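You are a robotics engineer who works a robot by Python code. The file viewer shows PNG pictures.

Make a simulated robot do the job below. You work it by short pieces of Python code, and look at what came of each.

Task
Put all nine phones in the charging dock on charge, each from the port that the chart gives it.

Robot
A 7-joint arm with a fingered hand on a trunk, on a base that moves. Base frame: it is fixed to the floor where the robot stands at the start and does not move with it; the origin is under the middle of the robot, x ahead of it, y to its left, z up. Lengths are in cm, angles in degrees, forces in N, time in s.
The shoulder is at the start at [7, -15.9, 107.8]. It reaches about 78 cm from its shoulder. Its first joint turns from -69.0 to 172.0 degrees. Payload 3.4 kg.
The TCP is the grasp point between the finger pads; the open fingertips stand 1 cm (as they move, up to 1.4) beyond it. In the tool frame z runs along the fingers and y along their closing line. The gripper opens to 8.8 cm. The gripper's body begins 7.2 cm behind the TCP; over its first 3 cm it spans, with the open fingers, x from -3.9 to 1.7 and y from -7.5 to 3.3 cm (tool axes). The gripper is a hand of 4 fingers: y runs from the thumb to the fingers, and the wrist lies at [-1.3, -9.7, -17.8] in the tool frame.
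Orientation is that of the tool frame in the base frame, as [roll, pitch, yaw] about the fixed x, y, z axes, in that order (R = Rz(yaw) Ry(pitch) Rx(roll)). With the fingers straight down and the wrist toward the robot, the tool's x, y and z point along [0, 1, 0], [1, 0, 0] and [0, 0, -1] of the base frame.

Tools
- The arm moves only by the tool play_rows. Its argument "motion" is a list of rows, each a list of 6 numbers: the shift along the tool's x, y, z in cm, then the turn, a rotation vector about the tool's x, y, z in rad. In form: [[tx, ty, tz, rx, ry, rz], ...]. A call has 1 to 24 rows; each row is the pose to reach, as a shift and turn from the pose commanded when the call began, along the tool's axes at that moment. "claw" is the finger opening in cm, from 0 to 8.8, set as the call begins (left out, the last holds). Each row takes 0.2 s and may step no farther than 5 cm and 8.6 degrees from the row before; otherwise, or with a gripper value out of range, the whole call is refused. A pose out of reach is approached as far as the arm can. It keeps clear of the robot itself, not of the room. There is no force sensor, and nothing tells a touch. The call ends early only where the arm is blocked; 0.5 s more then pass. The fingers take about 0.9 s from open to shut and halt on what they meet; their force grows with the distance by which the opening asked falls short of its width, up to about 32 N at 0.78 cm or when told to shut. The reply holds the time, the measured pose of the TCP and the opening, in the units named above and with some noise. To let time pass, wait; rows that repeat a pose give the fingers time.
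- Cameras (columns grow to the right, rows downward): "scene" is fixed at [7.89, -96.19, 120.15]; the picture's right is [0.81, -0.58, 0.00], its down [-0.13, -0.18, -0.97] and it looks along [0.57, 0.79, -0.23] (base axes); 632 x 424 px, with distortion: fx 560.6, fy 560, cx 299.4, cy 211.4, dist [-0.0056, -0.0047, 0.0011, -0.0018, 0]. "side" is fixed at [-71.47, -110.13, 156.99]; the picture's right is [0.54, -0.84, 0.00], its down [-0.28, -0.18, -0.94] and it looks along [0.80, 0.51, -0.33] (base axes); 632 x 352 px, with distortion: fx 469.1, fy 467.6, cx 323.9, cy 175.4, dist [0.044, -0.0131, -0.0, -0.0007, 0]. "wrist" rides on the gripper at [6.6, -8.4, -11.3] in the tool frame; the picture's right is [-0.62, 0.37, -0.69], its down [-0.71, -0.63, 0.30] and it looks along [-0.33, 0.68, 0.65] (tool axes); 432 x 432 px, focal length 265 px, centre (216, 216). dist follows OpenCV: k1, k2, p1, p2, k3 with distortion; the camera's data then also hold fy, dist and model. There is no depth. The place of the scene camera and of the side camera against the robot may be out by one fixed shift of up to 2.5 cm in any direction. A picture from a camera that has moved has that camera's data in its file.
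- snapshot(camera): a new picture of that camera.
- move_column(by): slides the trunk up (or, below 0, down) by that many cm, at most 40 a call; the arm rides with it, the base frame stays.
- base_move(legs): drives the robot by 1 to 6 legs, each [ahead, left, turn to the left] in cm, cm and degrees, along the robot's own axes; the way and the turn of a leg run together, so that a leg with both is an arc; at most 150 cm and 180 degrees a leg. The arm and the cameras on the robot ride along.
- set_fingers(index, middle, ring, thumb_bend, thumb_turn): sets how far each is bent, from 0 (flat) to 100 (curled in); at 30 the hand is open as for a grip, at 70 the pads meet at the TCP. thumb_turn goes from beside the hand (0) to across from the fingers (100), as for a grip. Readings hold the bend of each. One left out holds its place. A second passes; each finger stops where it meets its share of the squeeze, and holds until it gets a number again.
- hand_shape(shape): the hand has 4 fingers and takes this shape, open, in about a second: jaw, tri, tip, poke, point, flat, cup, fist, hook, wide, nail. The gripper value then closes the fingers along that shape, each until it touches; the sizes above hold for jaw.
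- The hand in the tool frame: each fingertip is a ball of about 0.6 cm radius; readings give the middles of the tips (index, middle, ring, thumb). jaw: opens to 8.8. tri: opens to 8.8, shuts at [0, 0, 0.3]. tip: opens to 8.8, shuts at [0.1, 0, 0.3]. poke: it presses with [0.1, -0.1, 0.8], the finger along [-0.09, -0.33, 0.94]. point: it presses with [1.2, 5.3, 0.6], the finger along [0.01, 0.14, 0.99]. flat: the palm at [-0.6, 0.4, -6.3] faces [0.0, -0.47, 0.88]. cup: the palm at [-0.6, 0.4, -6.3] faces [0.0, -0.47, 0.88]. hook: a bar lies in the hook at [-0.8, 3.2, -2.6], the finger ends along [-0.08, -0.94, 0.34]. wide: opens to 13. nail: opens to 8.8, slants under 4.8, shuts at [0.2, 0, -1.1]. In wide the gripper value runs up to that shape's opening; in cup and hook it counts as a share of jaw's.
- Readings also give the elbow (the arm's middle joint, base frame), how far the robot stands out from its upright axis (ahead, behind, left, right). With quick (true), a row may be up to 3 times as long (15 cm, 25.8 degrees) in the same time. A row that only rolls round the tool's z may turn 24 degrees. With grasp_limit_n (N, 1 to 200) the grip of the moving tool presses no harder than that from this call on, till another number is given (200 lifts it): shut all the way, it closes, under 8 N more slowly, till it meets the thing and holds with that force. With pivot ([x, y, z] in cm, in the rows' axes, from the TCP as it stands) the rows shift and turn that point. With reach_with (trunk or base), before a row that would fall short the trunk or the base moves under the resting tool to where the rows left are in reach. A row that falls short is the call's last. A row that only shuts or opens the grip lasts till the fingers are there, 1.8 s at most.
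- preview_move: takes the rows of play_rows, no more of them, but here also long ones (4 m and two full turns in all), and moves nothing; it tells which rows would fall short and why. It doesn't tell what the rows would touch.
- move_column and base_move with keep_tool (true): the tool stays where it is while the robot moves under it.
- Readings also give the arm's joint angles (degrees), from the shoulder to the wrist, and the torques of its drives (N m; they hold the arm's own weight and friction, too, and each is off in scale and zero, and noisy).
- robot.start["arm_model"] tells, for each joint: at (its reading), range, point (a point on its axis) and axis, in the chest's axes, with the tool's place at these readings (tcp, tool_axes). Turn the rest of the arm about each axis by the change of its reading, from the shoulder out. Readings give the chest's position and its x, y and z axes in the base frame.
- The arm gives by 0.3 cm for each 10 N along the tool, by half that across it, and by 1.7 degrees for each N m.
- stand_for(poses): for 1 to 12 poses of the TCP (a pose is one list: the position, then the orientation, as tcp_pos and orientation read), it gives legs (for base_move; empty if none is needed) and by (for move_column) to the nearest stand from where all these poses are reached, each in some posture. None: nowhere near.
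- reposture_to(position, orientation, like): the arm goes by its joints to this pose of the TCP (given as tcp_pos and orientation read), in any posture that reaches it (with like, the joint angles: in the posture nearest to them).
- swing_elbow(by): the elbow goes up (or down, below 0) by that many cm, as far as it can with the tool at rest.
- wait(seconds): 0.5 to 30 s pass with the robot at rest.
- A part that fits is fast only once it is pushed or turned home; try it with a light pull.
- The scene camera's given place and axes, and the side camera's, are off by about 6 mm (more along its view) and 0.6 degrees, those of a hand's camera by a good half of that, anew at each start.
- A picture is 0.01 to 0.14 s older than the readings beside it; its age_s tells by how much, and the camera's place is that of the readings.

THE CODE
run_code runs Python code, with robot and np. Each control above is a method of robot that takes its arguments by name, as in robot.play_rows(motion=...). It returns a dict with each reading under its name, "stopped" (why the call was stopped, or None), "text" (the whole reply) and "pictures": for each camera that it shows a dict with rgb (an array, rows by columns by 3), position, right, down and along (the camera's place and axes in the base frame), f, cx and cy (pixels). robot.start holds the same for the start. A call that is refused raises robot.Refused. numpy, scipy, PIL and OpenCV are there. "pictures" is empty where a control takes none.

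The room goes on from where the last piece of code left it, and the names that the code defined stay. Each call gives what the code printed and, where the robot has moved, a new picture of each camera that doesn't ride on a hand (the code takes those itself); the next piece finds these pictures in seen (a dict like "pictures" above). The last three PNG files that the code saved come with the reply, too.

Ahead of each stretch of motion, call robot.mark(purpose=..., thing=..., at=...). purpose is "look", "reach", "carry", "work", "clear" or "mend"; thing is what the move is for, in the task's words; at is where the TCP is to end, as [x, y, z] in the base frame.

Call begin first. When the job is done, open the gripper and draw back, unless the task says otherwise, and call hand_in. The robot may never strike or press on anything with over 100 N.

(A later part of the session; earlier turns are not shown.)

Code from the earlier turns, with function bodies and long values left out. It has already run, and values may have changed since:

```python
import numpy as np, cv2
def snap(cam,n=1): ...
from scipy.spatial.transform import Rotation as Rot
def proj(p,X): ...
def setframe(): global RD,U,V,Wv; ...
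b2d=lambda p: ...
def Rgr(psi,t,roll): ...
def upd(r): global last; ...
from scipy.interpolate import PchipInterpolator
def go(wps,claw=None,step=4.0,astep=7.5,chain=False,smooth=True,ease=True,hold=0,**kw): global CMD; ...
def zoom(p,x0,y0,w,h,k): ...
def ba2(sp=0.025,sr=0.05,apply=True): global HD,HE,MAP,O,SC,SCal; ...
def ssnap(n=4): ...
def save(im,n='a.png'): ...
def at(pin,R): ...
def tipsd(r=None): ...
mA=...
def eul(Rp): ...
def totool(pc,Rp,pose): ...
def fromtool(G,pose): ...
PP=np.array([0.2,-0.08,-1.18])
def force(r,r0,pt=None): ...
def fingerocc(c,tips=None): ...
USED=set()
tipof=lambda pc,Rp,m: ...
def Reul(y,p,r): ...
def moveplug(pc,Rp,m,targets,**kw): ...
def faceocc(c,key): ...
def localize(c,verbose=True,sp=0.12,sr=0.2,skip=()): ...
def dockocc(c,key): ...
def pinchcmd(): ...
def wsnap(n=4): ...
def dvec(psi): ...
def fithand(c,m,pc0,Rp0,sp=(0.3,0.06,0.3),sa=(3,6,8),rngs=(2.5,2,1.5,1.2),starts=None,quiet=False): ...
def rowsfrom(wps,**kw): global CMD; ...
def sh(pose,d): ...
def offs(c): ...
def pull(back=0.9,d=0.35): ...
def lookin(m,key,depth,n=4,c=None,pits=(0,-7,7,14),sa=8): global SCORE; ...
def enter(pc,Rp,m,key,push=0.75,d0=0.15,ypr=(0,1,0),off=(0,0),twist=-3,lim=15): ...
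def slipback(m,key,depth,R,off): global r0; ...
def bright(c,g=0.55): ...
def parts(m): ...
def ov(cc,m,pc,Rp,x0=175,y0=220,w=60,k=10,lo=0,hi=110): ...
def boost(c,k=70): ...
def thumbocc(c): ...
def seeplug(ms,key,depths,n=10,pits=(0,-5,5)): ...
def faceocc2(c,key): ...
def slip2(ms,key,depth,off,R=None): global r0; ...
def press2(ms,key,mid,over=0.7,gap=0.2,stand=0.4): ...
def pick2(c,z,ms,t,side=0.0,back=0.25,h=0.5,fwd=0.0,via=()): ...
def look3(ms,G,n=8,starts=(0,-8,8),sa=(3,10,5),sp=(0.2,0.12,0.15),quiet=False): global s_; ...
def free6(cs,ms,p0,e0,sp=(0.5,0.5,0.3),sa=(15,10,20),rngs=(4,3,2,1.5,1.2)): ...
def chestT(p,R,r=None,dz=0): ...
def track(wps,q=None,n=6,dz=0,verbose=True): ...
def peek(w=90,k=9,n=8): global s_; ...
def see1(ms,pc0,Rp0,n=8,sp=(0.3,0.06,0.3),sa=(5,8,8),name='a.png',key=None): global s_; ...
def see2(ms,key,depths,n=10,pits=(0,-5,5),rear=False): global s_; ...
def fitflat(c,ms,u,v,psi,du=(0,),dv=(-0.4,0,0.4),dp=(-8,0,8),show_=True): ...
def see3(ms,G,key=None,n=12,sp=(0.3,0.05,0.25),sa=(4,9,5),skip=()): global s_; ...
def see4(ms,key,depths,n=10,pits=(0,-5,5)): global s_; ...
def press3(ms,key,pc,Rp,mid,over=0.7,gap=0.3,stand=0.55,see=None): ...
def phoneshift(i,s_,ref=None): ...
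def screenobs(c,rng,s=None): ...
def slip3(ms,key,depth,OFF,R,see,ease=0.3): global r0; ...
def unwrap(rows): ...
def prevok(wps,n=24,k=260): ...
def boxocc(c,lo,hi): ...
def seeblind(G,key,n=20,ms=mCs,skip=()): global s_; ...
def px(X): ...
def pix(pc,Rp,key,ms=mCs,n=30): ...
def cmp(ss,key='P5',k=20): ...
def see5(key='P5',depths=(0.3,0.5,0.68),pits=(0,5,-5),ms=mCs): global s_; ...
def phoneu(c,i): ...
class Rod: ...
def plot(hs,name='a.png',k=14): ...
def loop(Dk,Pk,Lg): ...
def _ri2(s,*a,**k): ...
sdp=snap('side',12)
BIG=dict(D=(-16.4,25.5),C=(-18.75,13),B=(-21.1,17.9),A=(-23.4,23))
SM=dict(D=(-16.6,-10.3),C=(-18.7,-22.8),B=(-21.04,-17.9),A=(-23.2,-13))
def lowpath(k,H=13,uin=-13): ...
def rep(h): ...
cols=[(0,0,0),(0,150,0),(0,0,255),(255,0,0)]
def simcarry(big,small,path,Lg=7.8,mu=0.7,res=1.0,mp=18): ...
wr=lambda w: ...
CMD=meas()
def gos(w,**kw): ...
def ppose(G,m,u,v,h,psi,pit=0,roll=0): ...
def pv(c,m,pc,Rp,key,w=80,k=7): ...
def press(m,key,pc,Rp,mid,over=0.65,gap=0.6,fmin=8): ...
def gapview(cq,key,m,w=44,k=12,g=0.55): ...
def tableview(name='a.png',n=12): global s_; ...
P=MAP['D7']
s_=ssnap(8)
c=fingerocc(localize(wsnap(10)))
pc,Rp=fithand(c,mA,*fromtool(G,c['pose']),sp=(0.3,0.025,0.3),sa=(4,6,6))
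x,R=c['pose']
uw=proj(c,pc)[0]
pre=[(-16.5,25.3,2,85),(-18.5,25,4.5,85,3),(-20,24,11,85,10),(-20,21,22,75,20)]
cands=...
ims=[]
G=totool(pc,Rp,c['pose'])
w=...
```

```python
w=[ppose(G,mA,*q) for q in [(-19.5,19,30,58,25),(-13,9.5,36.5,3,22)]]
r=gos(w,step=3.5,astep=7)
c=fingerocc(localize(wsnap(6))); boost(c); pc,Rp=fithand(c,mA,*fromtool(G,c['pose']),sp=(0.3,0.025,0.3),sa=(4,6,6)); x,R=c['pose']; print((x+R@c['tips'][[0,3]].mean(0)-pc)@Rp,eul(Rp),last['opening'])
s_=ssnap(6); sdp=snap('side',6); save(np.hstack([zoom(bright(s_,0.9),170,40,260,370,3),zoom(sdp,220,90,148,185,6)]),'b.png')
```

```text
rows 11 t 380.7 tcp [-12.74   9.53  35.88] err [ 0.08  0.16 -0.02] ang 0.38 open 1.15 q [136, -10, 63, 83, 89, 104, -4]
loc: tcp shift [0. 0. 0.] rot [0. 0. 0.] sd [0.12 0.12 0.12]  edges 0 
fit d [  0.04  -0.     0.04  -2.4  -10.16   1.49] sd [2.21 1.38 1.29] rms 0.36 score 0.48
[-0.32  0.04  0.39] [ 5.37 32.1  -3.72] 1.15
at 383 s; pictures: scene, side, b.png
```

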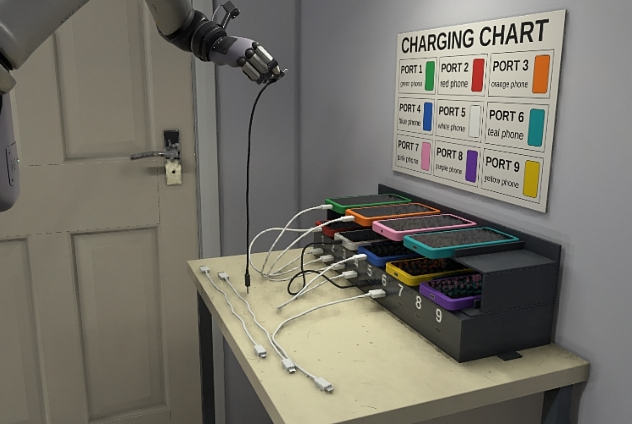

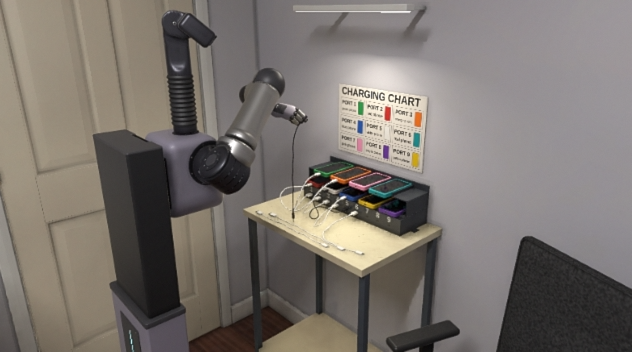

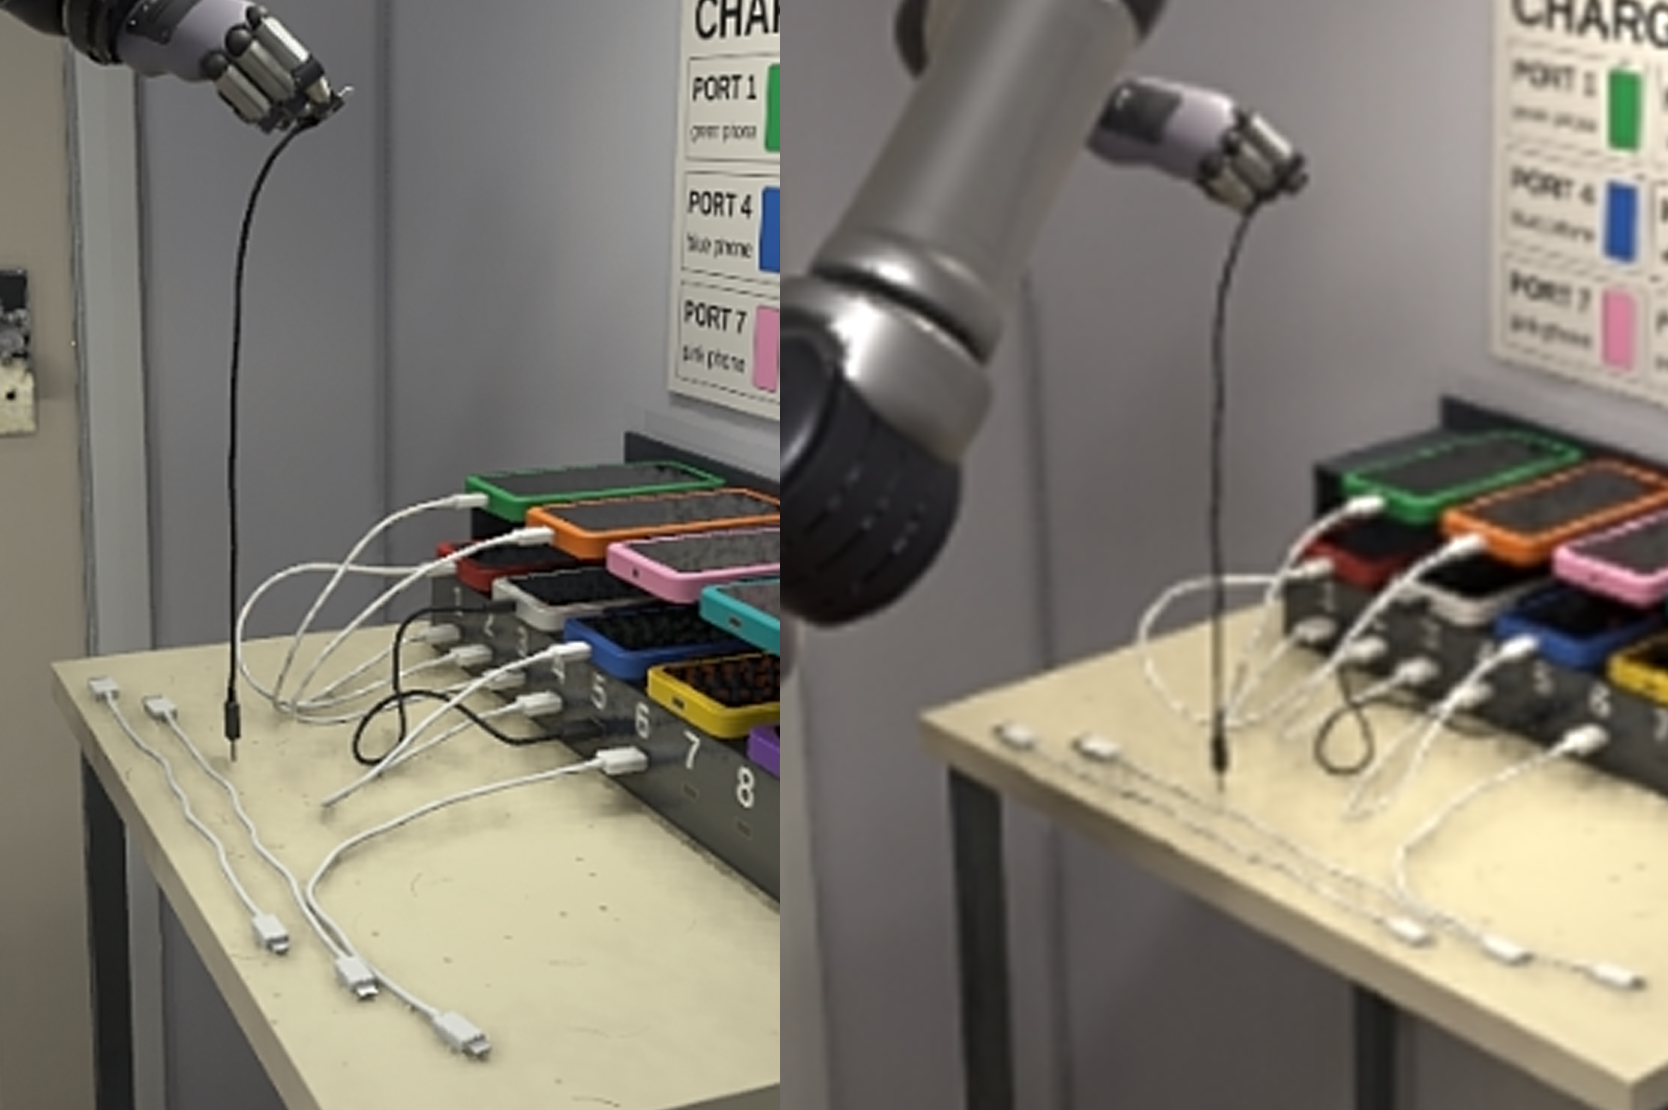

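```python
G=totool(pc,Rp,c['pose']); print('hand',eul(c['pose'][1]@np.diag([1,-1,-1])),'plug',eul(Rp),b2d(pc))
uw=proj(c,pc)[0]; save(ov(c,mA,pc,Rp,x0=int(uw[0]-40),y0=int(uw[1]-36),w=72,k=6,hi=200),'b.png')
def simfrom(x0,q0,path,Lg=7.5,mu=0.6,res=1.0,mp=18):
    R=Rod(x0,Lg,mu,mp); R.l=np.r_[2.0,[31.9/14]*14,3.0]; R.N=0*R.N
    W=np.array([list(q0)]+[list(p)+[0]*(5-len(p)) for p in path],float); sl=np.r_[0,np.cumsum(np.maximum(np.linalg.norm(np.diff(W[:,:3],axis=0),axis=1),np.abs(np.diff(W[:,3]))/6))]; f=PchipInterpolator(sl,W); hist=[]
    for t in np.r_[[0]*6,np.linspace(0,sl[-1],int(sl[-1]/res)+1)[1:]]:
        q=f(t); pt=np.radians(q[4]); R.step(q[:3],q[:3]-R.l[0]*(dvec(q[3])*np.cos(pt)+[0,0,np.sin(pt)])); hist.append(R.x.copy())
    return hist
q0=(-13,9.6,36.5,4,32); x0=[np.array(q0[:3])]; ang=np.radians([32,42,60,74,82,86,88]+[90]*9)
for a_,l_ in zip(ang,np.r_[2.0,[31.9/14]*14,3.0]): x0.append(x0[-1]-l_*np.array([np.cos(a_),0,np.sin(a_)]))
cands=[[(-11.7,9,35.8,0,32),(-11.5,5,33,-8,32),(-11.5,-1,28,-18,30),(-10.5,-8,19,-22,20),(-8.5,-11,9,-10,8),(-6,-10.3,3.5,0,3),(-1.2,-10,2.54,0)],
[(-11.7,9,35.8,0,32),(-11,4,33,-10,32),(-10,-4,27,-25,30),(-8.5,-10,18,-25,20),(-7,-12,9,-12,8),(-5.5,-10.5,3.5,0,3),(-1.2,-10,2.54,0)],
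[(-12,10,35.5,0,32),(-11.5,7,33,-10,32),(-10,0,27,-25,30),(-8,-7,17,-30,20),(-6.5,-10,9,-15,8),(-5,-10.2,3.5,0,3),(-1.2,-10,2.54,0)]]
ims=[]
for mu in (0.45,0.7):
    hs=[(simfrom(x0,q0,p_,7.0,mu),cl) for p_,cl in zip(cands,cols)]; ims.append(plot(hs,k=11)); print(hs[0][0][5][-1])
    for h,_ in hs: print(mu,rep(h))
save(np.vstack(ims))
```

```text
hand [  8.94  47.4  -10.4 ] plug [ 5.37 32.1  -3.72] [-12.9    9.67  36.53]
[-17.16   9.32   0.74]
0.45 ('end', [-16.5, 8.2], 'psi 56', 'umin -22.4')
0.45 ('end', [-16.1, 8.5], 'psi 60', 'umin -21.5')
0.45 ('end', [-16.8, 8.9], 'psi 65', 'umin -21.3')
[-17.16   9.32   0.74]
0.7 ('end', [-16.5, 7.8], 'psi 73', 'umin -20.9')
0.7 ('end', [-16.2, 7.9], 'psi 79', 'umin -19.9')
0.7 ('end', [-16.8, 8.1], 'psi 89', 'umin -19.3')
at 383 s; pictures: b.png, a.png
```

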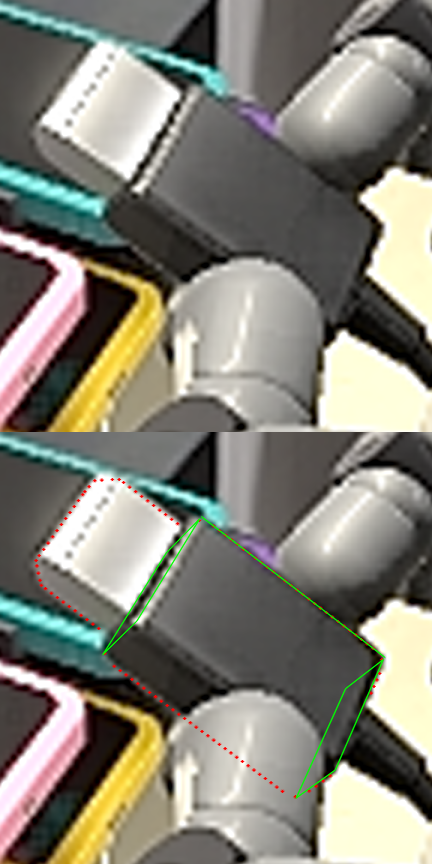

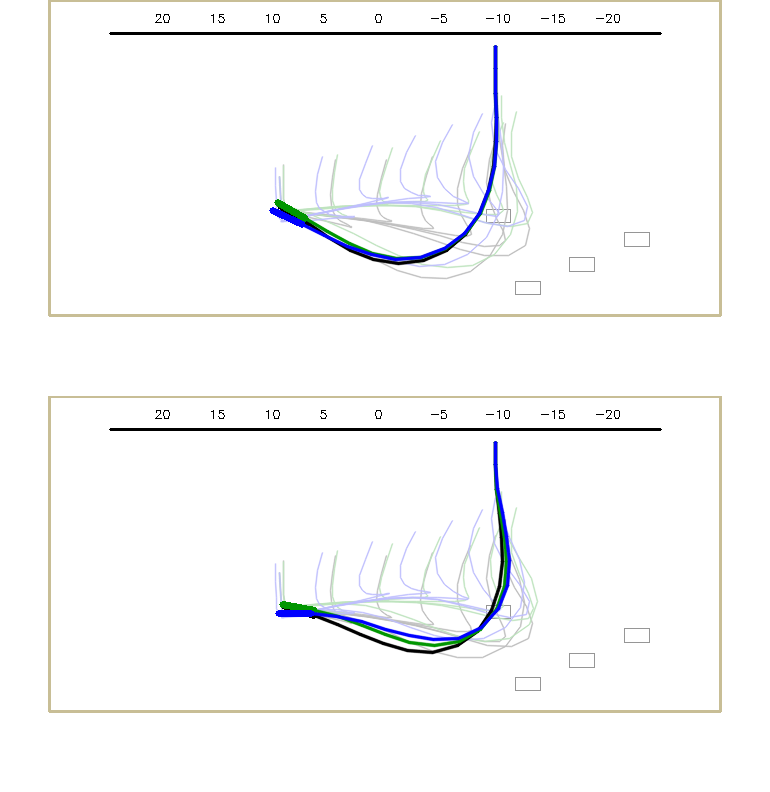

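```python
w=[ppose(G,mA,*q) for q in [(-11.7,10,35.7,0,32,-3),(-11.2,7,33,-8,32,-2),(-10,0,27,-22,30,0),(-8.3,-7,17,-27,22,0),(-7,-10.3,9,-13,12,0),(-6.0,-10.2,2.7,0,7,1)]]
r0=gos(w,step=3.2,astep=7,hold=1)
c=faceocc(fingerocc(localize(wsnap(8))),'D7'); boost(c); pc,Rp=fithand(c,mA,*fromtool(G,c['pose']),sp=(0.3,0.025,0.3),sa=(5,8,6)); G=totool(pc,Rp,c['pose']); x,R=c['pose']
print('tip',tipof(pc,Rp,mA),'pinch',(x+R@c['tips'][[0,3]].mean(0)-pc)@Rp,eul(Rp),'hand',eul(R@np.diag([1,-1,-1])),last['opening'],b2d(c['position']))
uw=proj(c,pc)[0]; save(np.hstack([zoom(bright(c,0.8),0,0,432,432,2),ov(c,mA,pc,Rp,x0=int(uw[0]-40),y0=int(uw[1]-36),w=72,k=6,hi=200)]))
s_=ssnap(8); save(zoom(bright(s_,0.9),180,150,260,260,4),'b.png')
```

```text
rows 15 t 386.1 tcp [ -6.05 -10.23   2.07] err [0.09 0.07 0.03] ang 0.14 open 1.27 q [101, 5, 35, 75, 80, 72, -10]
loc: tcp shift [-0.01 -0.07 -0.11] rot [-0.08 -0.25  0.15] sd [0.04 0.02 0.03] {'D7': 0.2, 'P7': 0.2, 'P9': 0.2, 'n6': 0.8, 'n7': 2.3, 'n8': 0.8, 'n9': 0.7} edges 59 0.12
fit d [-0.03  0.   -0.03 -0.21  3.52  1.52] sd [2.46 1.36 1.18] rms 0.10 score 0.77
tip [ -3.84 -10.13   2.7 ] pinch [-0.37  0.1   0.5 ] [1.63 3.17 0.36] hand [ 1.41 22.17 -4.01] 1.27 [-4.46 -0.91 14.18]
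at 386 s; pictures: scene, side, a.png, b.png
```

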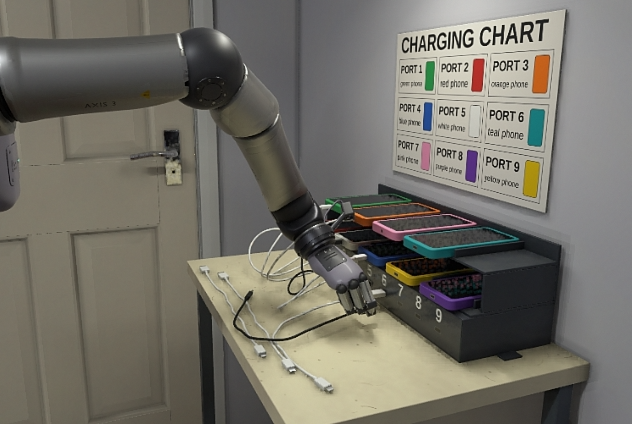

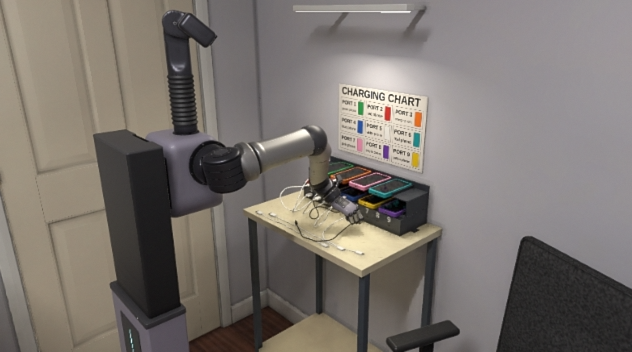

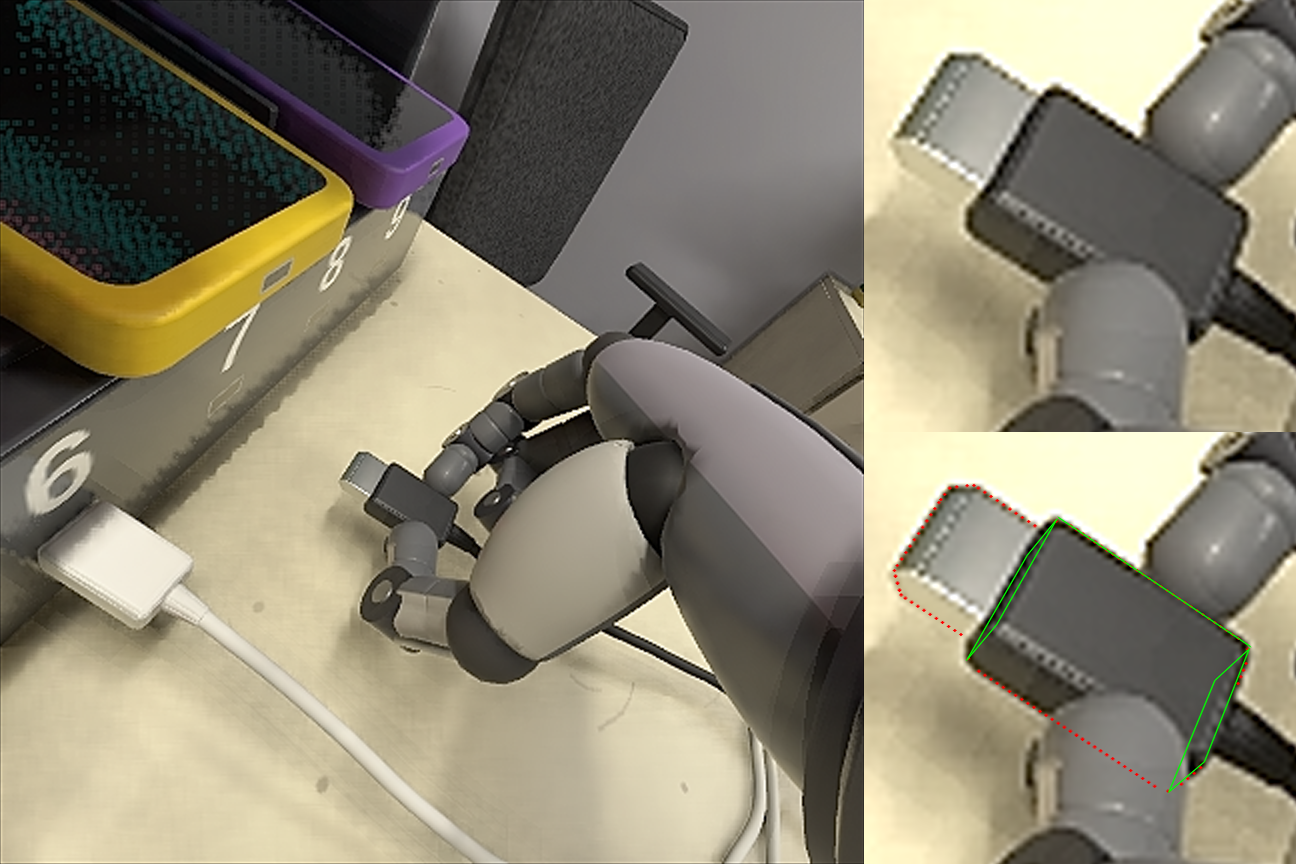

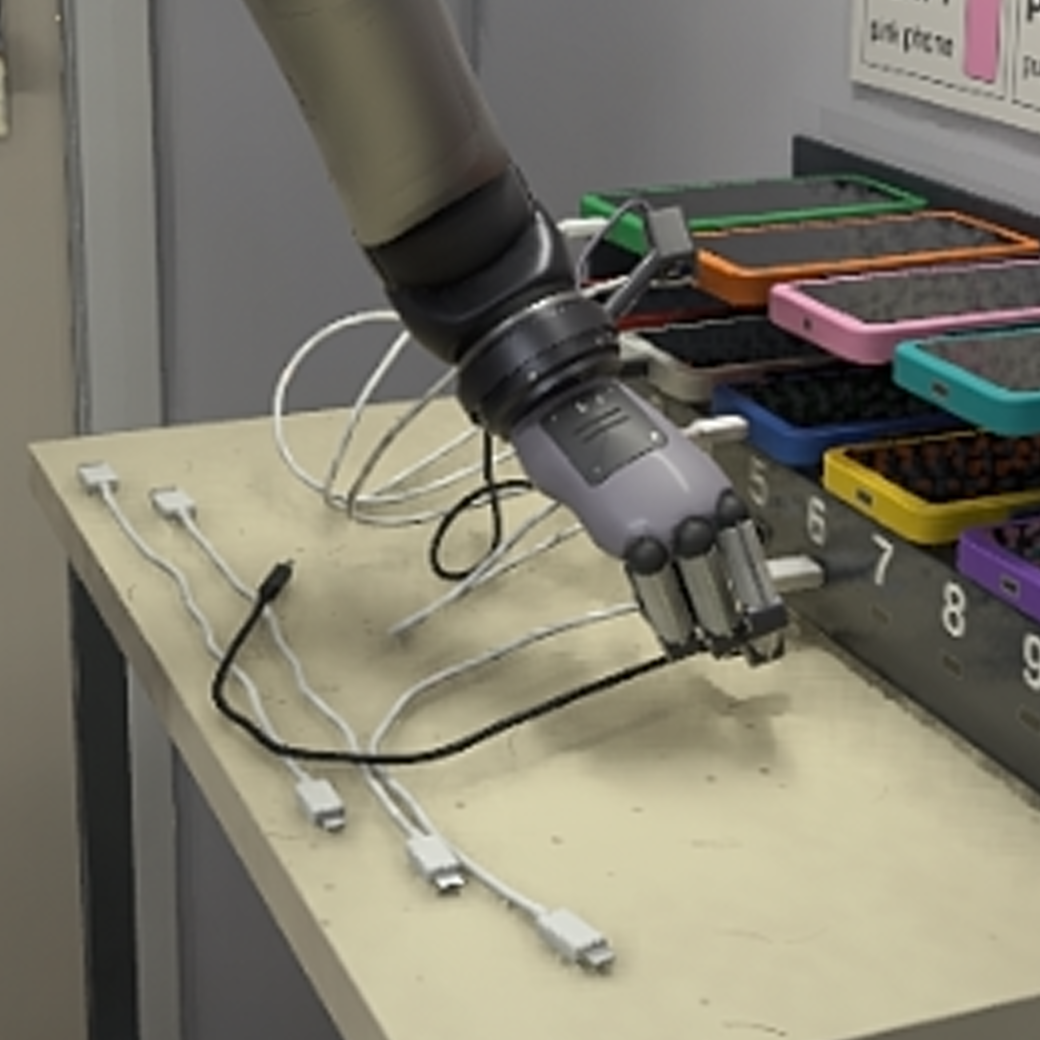

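```python
OFF=offs(c); print(OFF); Gr=totool(pc,Rp,c['pose_read'])
robot.mark(purpose='work',thing='big plug into port 7',at=(CMD[0]+RD@np.array([4.7,0.1,-0.15])).round(1).tolist())
r0=moveplug(pc,Rp,mA,[(P+[-1.6,0,0.03],Reul(0,4.5,2)),(P+[-0.65,0,0.03],Reul(0,4.5,2))],step=0.9,astep=3,hold=1)
c=faceocc(fingerocc(localize(wsnap(8))),'D7'); boost(c); pc,Rp=fithand(c,mA,*fromtool(G,c['pose']),sp=(0.3,0.025,0.3),sa=(4,6,6)); print('tip',tipof(pc,Rp,mA),eul(Rp),'by reading',tipof(*fromtool(Gr,c['pose_read']),mA),b2d(c['position'])); pv(c,mA,pc,Rp,'D7')
```

```text
[-0.08 -0.01  0.08]
rows 5 t 387.7 tcp [ -2.75 -10.07   1.97] err [0.19 0.01 0.11] ang 0.14 open 1.27 q [96, 3, 37, 63, 82, 71, -15]
loc: tcp shift [-0.07  0.   -0.01] rot [ 0.01 -0.02  0.01] sd [0.09 0.1  0.12]  edges 28 0.04
fit d [ 0.    0.    0.01  0.15 -0.38 -0.1 ] sd [2.18 1.5  1.33] rms 0.15 score 0.70
tip [ -0.61 -10.01   2.78] [-0.28  5.08  2.45] by reading [ -0.55 -10.06   2.65] [-1.28 -1.15 14.54]
at 388 s; pictures: scene, side, a.png
```

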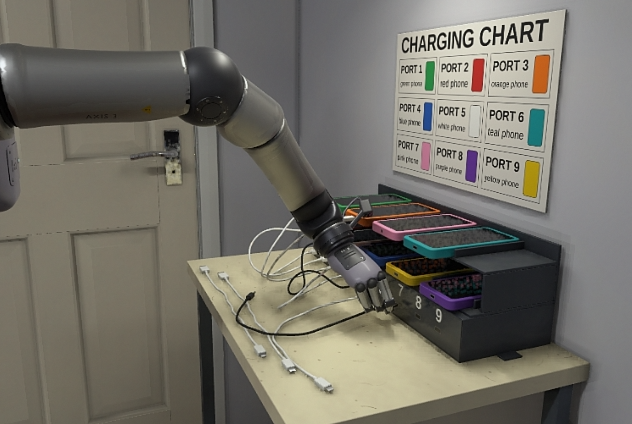

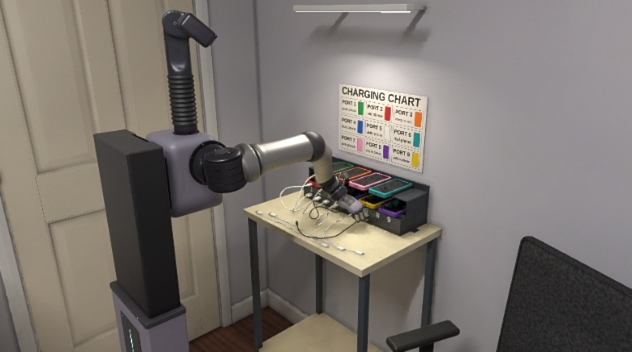

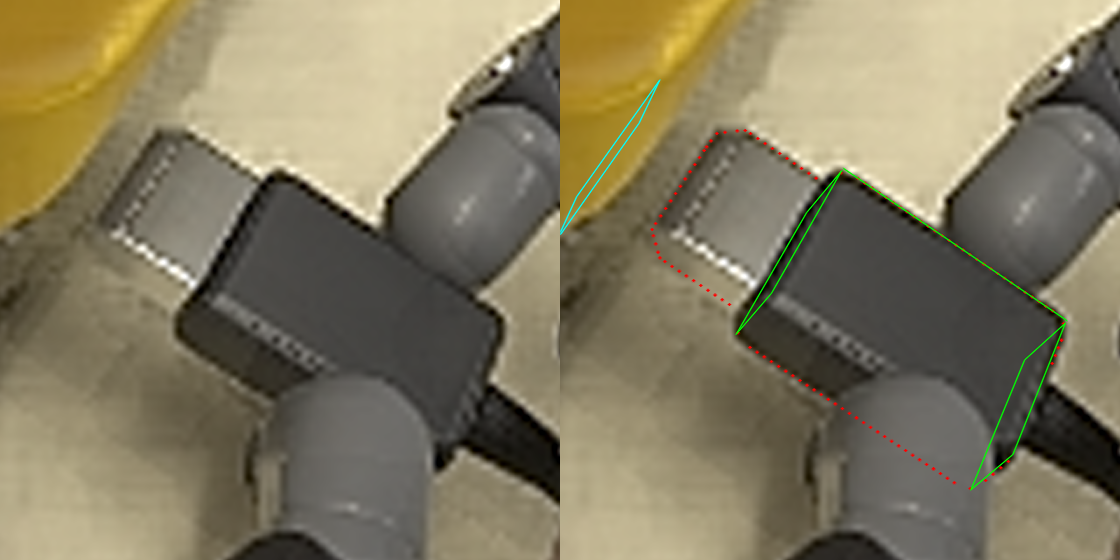

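```python
pr,Rr=fromtool(Gr,c['pose_read']); pr=pr+RD@np.array([0,0.02,0.02])
ok=enter(pr,Rr,mA,'D7',push=0.55,d0=0.15,ypr=(0,4.5,2),twist=-1.5,lim=9)
cc=wsnap(4); print('tip by reading',tipof(*fromtool(Gr,cc['pose']),mA),tipsd(),last['opening'])
pr,Rr=fromtool(Gr,cc['pose']); pix(pr,Rr,'D7',mA)
```

```text
rows 2 t 388.4 tcp [ -2.09 -10.11   1.8 ] err [ 0.15 -0.06  0.07] ang 0.18 open 1.27 q [95, 2, 37, 60, 82, 71, -17]
mouth F [-1.32  0.09  0.29]
rows 4 t 389.6 tcp [ -1.8  -10.19   1.74] err [-0.11 -0.13  0.01] ang 0.32 open 1.18 q [94, 2, 37, 57, 83, 72, -18]
F [-4.16 -0.16  0.26]
tip by reading [  0.4  -10.21   2.42] [[ -2.22 -11.19   2.87]
 [ -2.15  -8.82   2.85]] 1.18
at 390 s; pictures: scene, side, b.png
```

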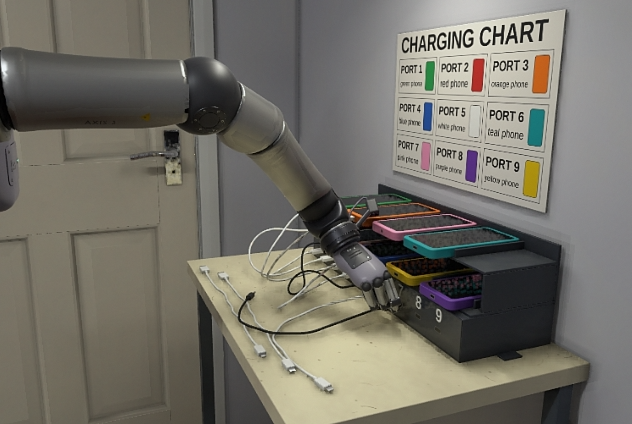

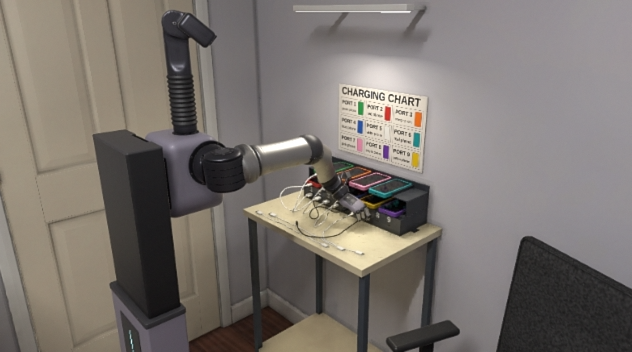

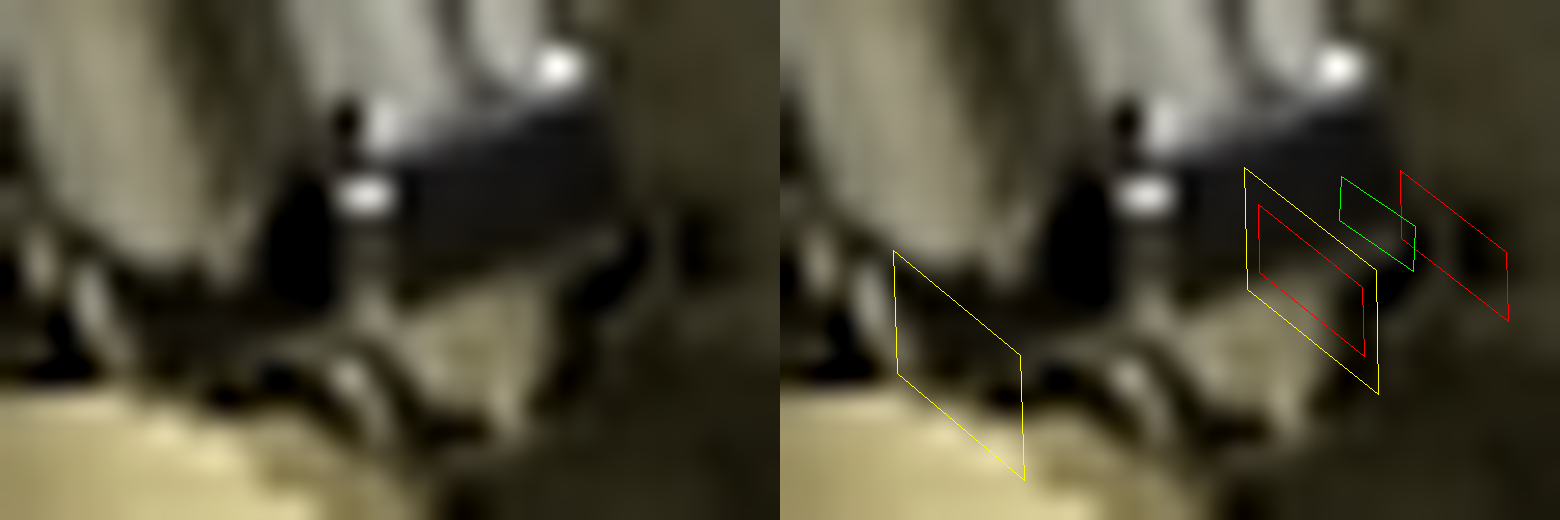

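```python
cc=wsnap(8); print(b2d(cc['position'])); save(zoom(bright(cc,0.6),0,0,432,432,2))
```

```text
[-0.14 -1.27 14.31]
at 390 s; pictures: a.png
```

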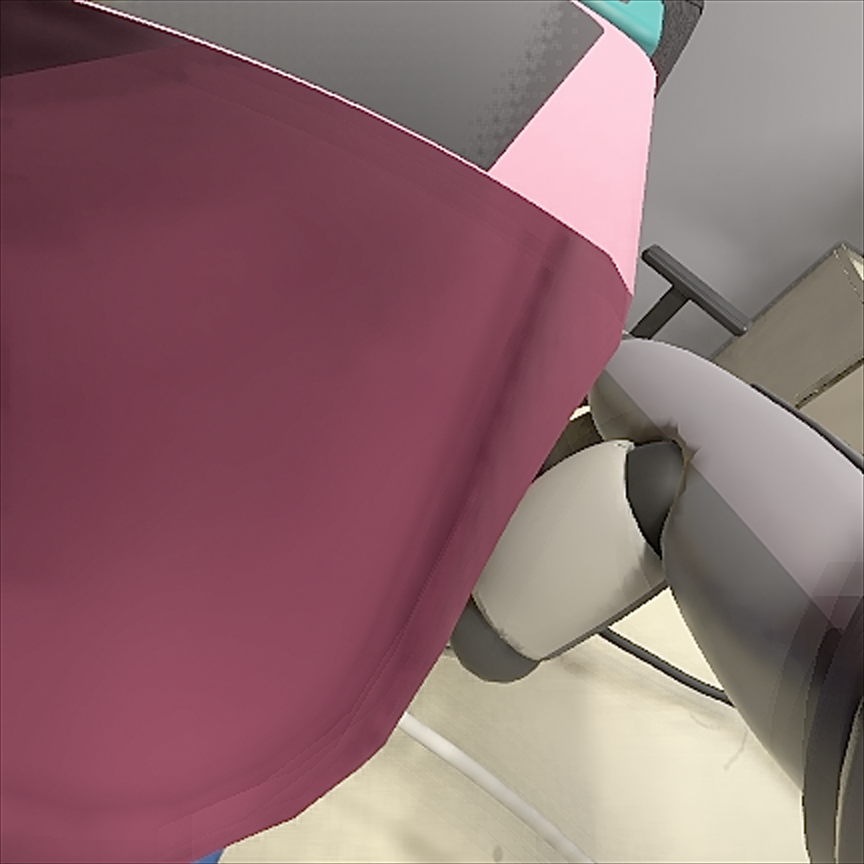

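```python
p=pinchcmd(); R=Rot.from_rotvec(-V*np.radians(8.5)).as_matrix()@Rot.from_euler('z',1.5,degrees=True).as_matrix()@CMD[1]
r=go([at(p+[-0.1,0.02,0],R)],chain=True,astep=4.5,hold=0); print(force(r,r0,PP))
c=dockocc(faceocc(fingerocc(localize(wsnap(8))),'D7'),'D7'); boost(c); c,pc,Rp,_=lookin(mA,'D7',[0.0,0.25,0.45],c=c,pits=(4,10)); pv(c,mA,pc,Rp,'D7')
```

```text
rows 2 t 390.5 tcp [-1.55 -9.99  1.82] err [0.07 0.04 0.03] ang 0.29 open 1.19 q [96, 2, 34, 65, 76, 68, -4]
(array([-3.94, -0.02, -0.58]), np.float64(0.5903815269404686))
loc: tcp shift [-0.08  0.03 -0.07] rot [ 0.09 -0.01  0.14] sd [0.03 0.03 0.04] {'n6': 1.6} edges 43 0.08
depth 0.30 tip [ 0.3  -9.95  2.53] ypr [-1.08  3.98  3.95] rear [-2.96 -9.89  2.3 ] score 0.70
at 391 s; pictures: scene, side, a.png
```

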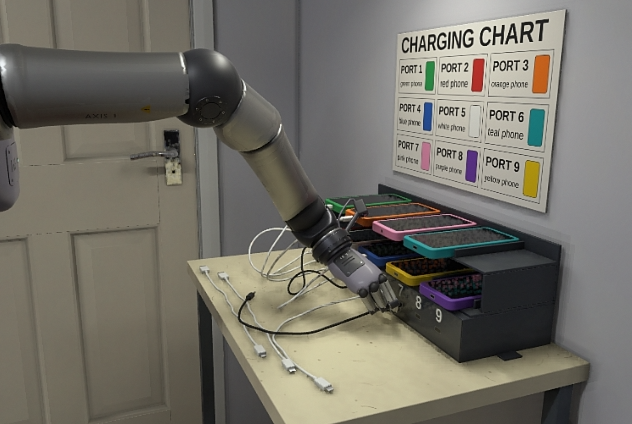

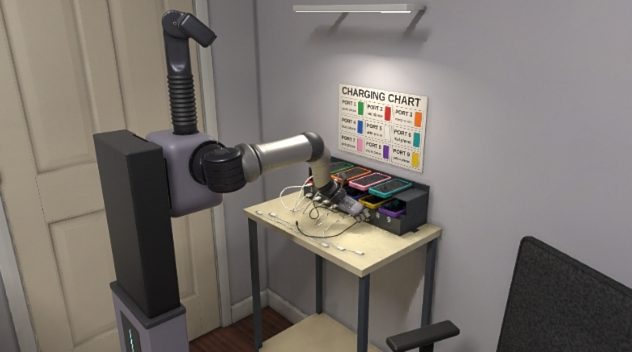

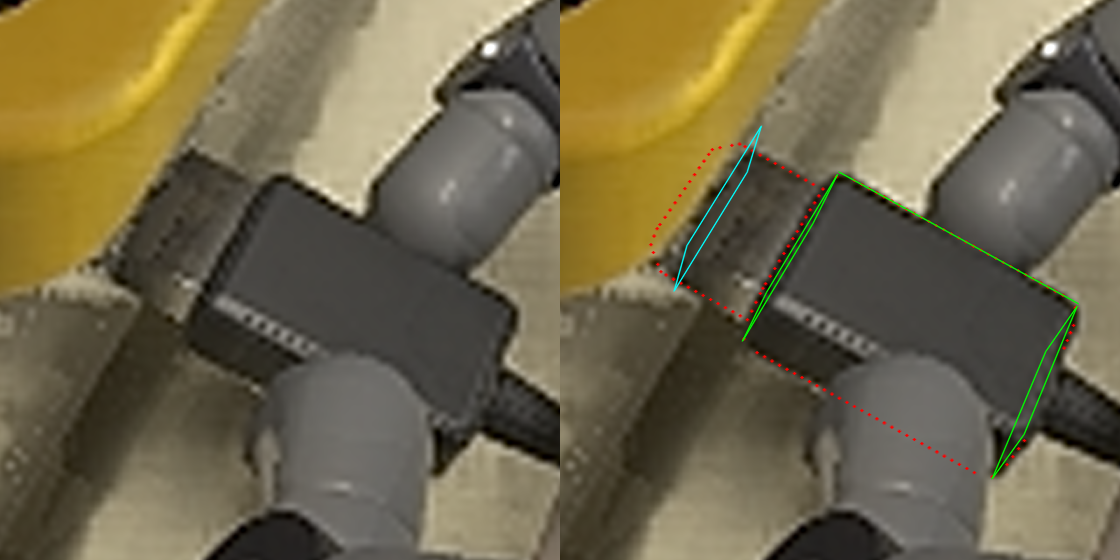

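```python
p=pinchcmd(); R=Rot.from_rotvec(-U*np.radians(1.5)).as_matrix()@CMD[1]
r=rowsfrom([at(p+[0.05,-0.03,0.12],R),at(p+[0.22,-0.05,0.2],R),at(p+[0.33,-0.05,0.2],R),at(p+[0.33,-0.05,0.2],R)]); print(force(r,r0,PP))
c=dockocc(faceocc(fingerocc(localize(wsnap(8))),'D7'),'D7'); boost(c); c,pc,Rp,_=lookin(mA,'D7',[0.3,0.45,0.6],c=c,pits=(0,4)); dep=tipof(pc,Rp,mA)[0]; pv(c,mA,pc,Rp,'D7')
if dep>0.36:
    c,pc,Rp,mid=slipback(mA,'D7',dep-0.05,Rgr(0,32,2),np.array([0.0,-0.05,0.05])); pv(c,mA,pc,Rp,'D7')
```

```text
(array([-6.31,  0.46,  0.57]), np.float64(1.5047762573702437))
loc: tcp shift [-0.01 -0.   -0.01] rot [-0.   -0.01 -0.  ] sd [0.04 0.03 0.07]  edges 39 0.05
depth 0.33 tip [ 0.33 -9.99  2.5 ] ypr [-0.24 -3.77  1.63] rear [-2.93 -9.98  2.72] score 0.63
at 392 s; pictures: scene, side, a.png
```

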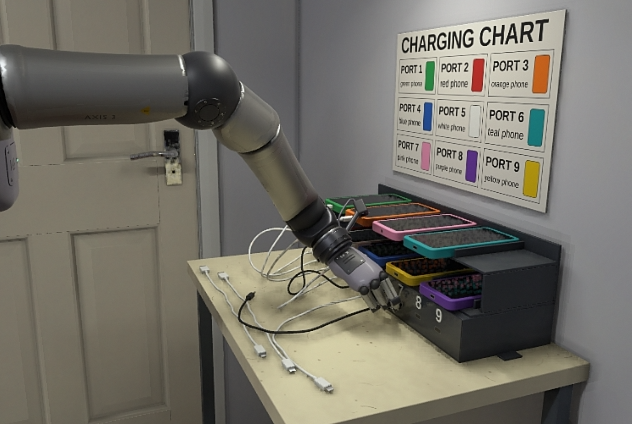

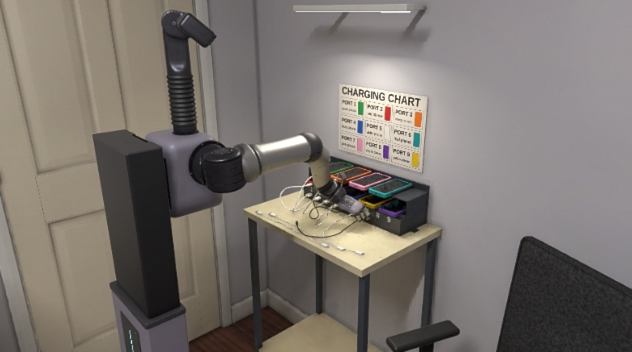

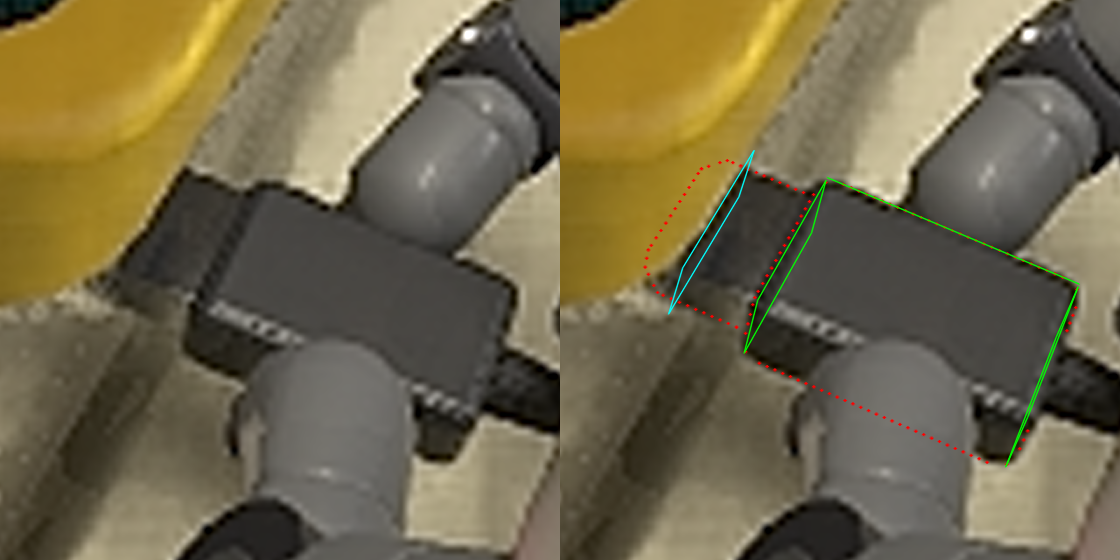

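```python
c,pc,Rp,mid=slipback(mA,'D7',0.3,Rgr(0,32,2),np.array([0.0,-0.05,0.0])); pv(c,mA,pc,Rp,'D7')
```

```text
rows 3 t 392.7 tcp [ -3.17 -10.07   1.3 ] err [ 0.2   0.02 -0.08] ang 0.10 open 2.05 q [99, 6, 34, 74, 73, 65, 0]
loc: tcp shift [-0.07 -0.02  0.04] rot [-0.17 -0.35  0.12] sd [0.04 0.03 0.04] {'P7': 0.1, 'P9': 0.1, 'n6': 1.5, 'n8': 0.8} edges 64 0.13
depth 0.31 tip [ 0.31 -9.98  2.57] ypr [6.8  2.74 0.43] rear [ -2.93 -10.37   2.42] score 0.64
tips mid [ -3.65 -10.1    2.38]
at 393 s; pictures: scene, side, a.png
```

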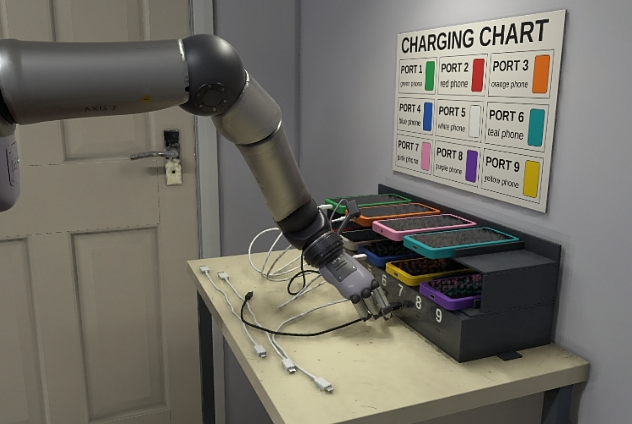

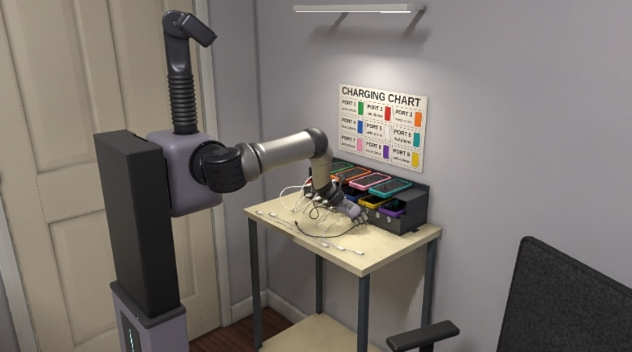

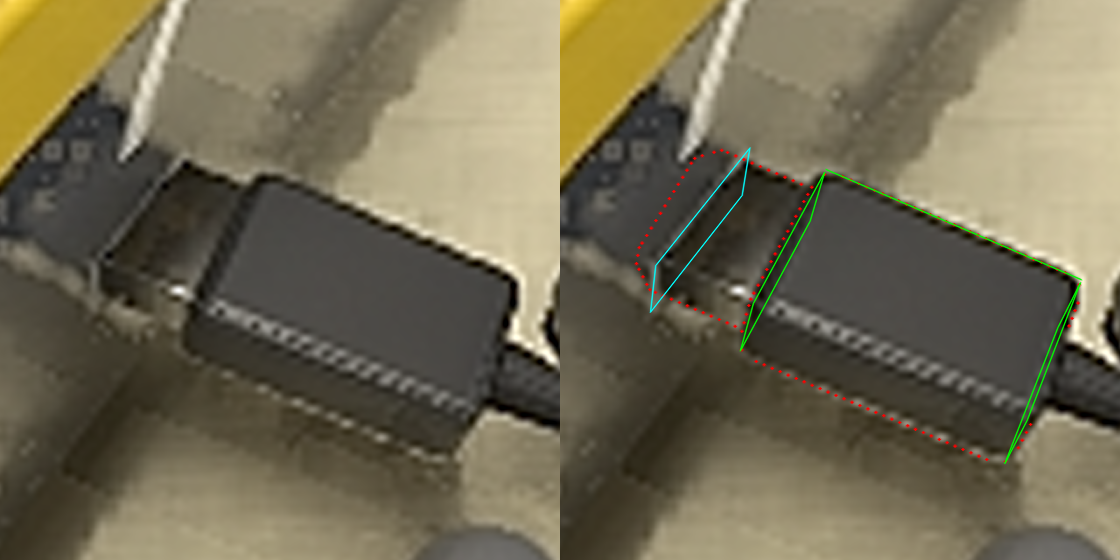

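```python
def press4(m,key,pc,Rp,mid,over=0.7,gap=0.6,dv=0.0,dh=0.03,bst=70,stand=0.55):
    P=MAP[key]; l=m['l']; rear=b2d(pc-Rp[:,0]*(m['L']/2+0.4)); s=CMD; ru=b2d(pc-Rp[:,0]*m['L']/2)[0]; bk=min(0,ru-0.75-mid[0])
    d0=np.array([bk,np.clip(rear[1]-mid[1],-0.4,0.4)*0.7,np.clip(rear[2]-mid[2],-0.7,0.3)]); dc=np.array([ru-0.55-mid[0],P[1]-mid[1],P[2]-mid[2]]); d1=np.array([P[0]-m['L']-stand+over-mid[0],P[1]+dv-mid[1],P[2]+dh-mid[2]])
    n=int(np.ceil((d1[0]-dc[0])/0.3))
    r=rowsfrom([sh(s,d0)]*3+[sh(s,dc)]+[sh(s,dc+(d1-dc)*(i+1)/n) for i in range(n)]+[sh(s,d1)],claw=gap,grasp_limit_n=25); F,_=force(r,r0,PP); print('pressed F',F,'open',r['opening'])
    return seein(m,key,bst)+(F,)
def seein(m,key,bst=70,depths=None):
    P=MAP[key]; c=dockocc(faceocc(fingerocc(localize(wsnap(12))),key),key); boost(c,bst); x,R=c['pose']; tp=b2d(x+c['tips'][[0,3]]@R.T); print('tips',tp.round(2).tolist(),'behind home shoulders by %.2f'%(P[0]-m['L']-tp[:,0].mean()))
    c,pc,Rp,G1=lookin(m,key,depths or [m['l']-0.4,m['l']-0.03],c=c,pits=(0,5,-5)); pv(c,m,pc,Rp,key); return c,pc,Rp,tp.mean(0)
c,pc,Rp,mid,F=press4(mA,'D7',pc,Rp,mid,dv=0.0,dh=0.05)
```

```text
pressed F [-15.68  -1.37  -3.02] open 0.7
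loc: tcp shift [ 0.02 -0.07 -0.01] rot [-0.02 -0.37  0.16] sd [0.05 0.02 0.02] {'P9': 0.9, 'n6': 1.5, 'T13': 0.1} edges 54 0.12
tips [[-2.89, -10.84, 2.63], [-3.03, -8.98, 2.63]] behind home shoulders by 0.64
depth 0.88 tip [ 0.88 -9.99  2.54] ypr [ 2.34 -1.58  2.13] rear [ -2.39 -10.12   2.63] score 0.76
at 395 s; pictures: scene, side, a.png
```

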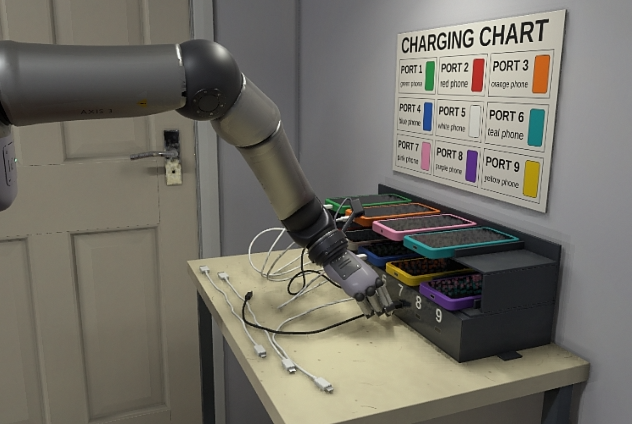

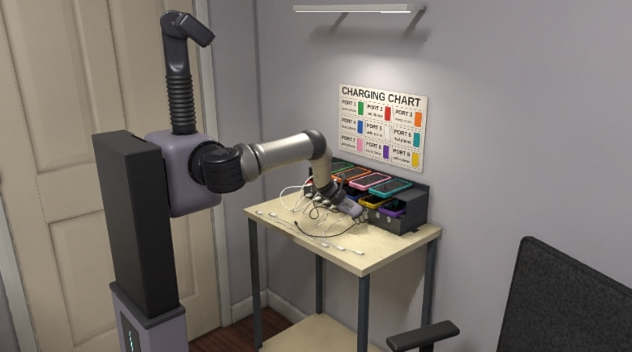

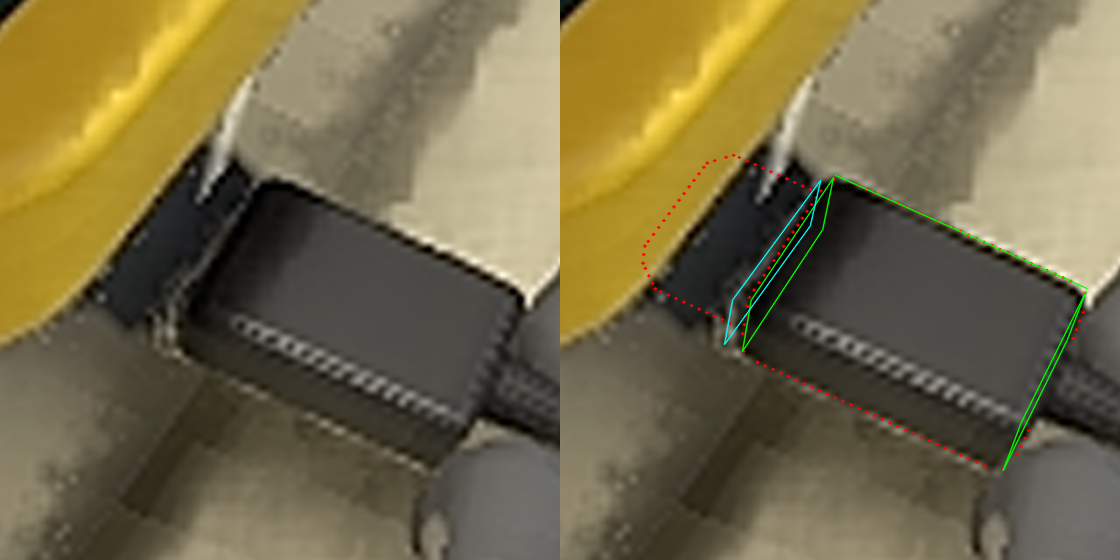

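```python
pull(0.9,0.3); c,pc,Rp,mid=seein(mA,'D7'); USED.add('D7'); save(np.hstack([gapview(c,'D7',mA,g=0.45),gapview(c,'D6',mA)]),'b.png'); tableview('c.png')
```

```text
pull F [ 0.05  0.24 -0.73] open 0.26
loc: tcp shift [-0.04  0.11 -0.04] rot [ 0.05 -0.18  0.07] sd [0.05 0.03 0.05] {'P9': 0.1, 'n6': 1.1} edges 60 0.17
tips [[-3.09, -10.66, 2.62], [-3.32, -9.27, 2.72]] behind home shoulders by 0.89
depth 0.90 tip [ 0.9  -9.99  2.53] ypr [-0.25 -0.35  1.66] rear [-2.37 -9.97  2.55] score 0.77
at 397 s; pictures: scene, side, a.png, b.png, c.png
```

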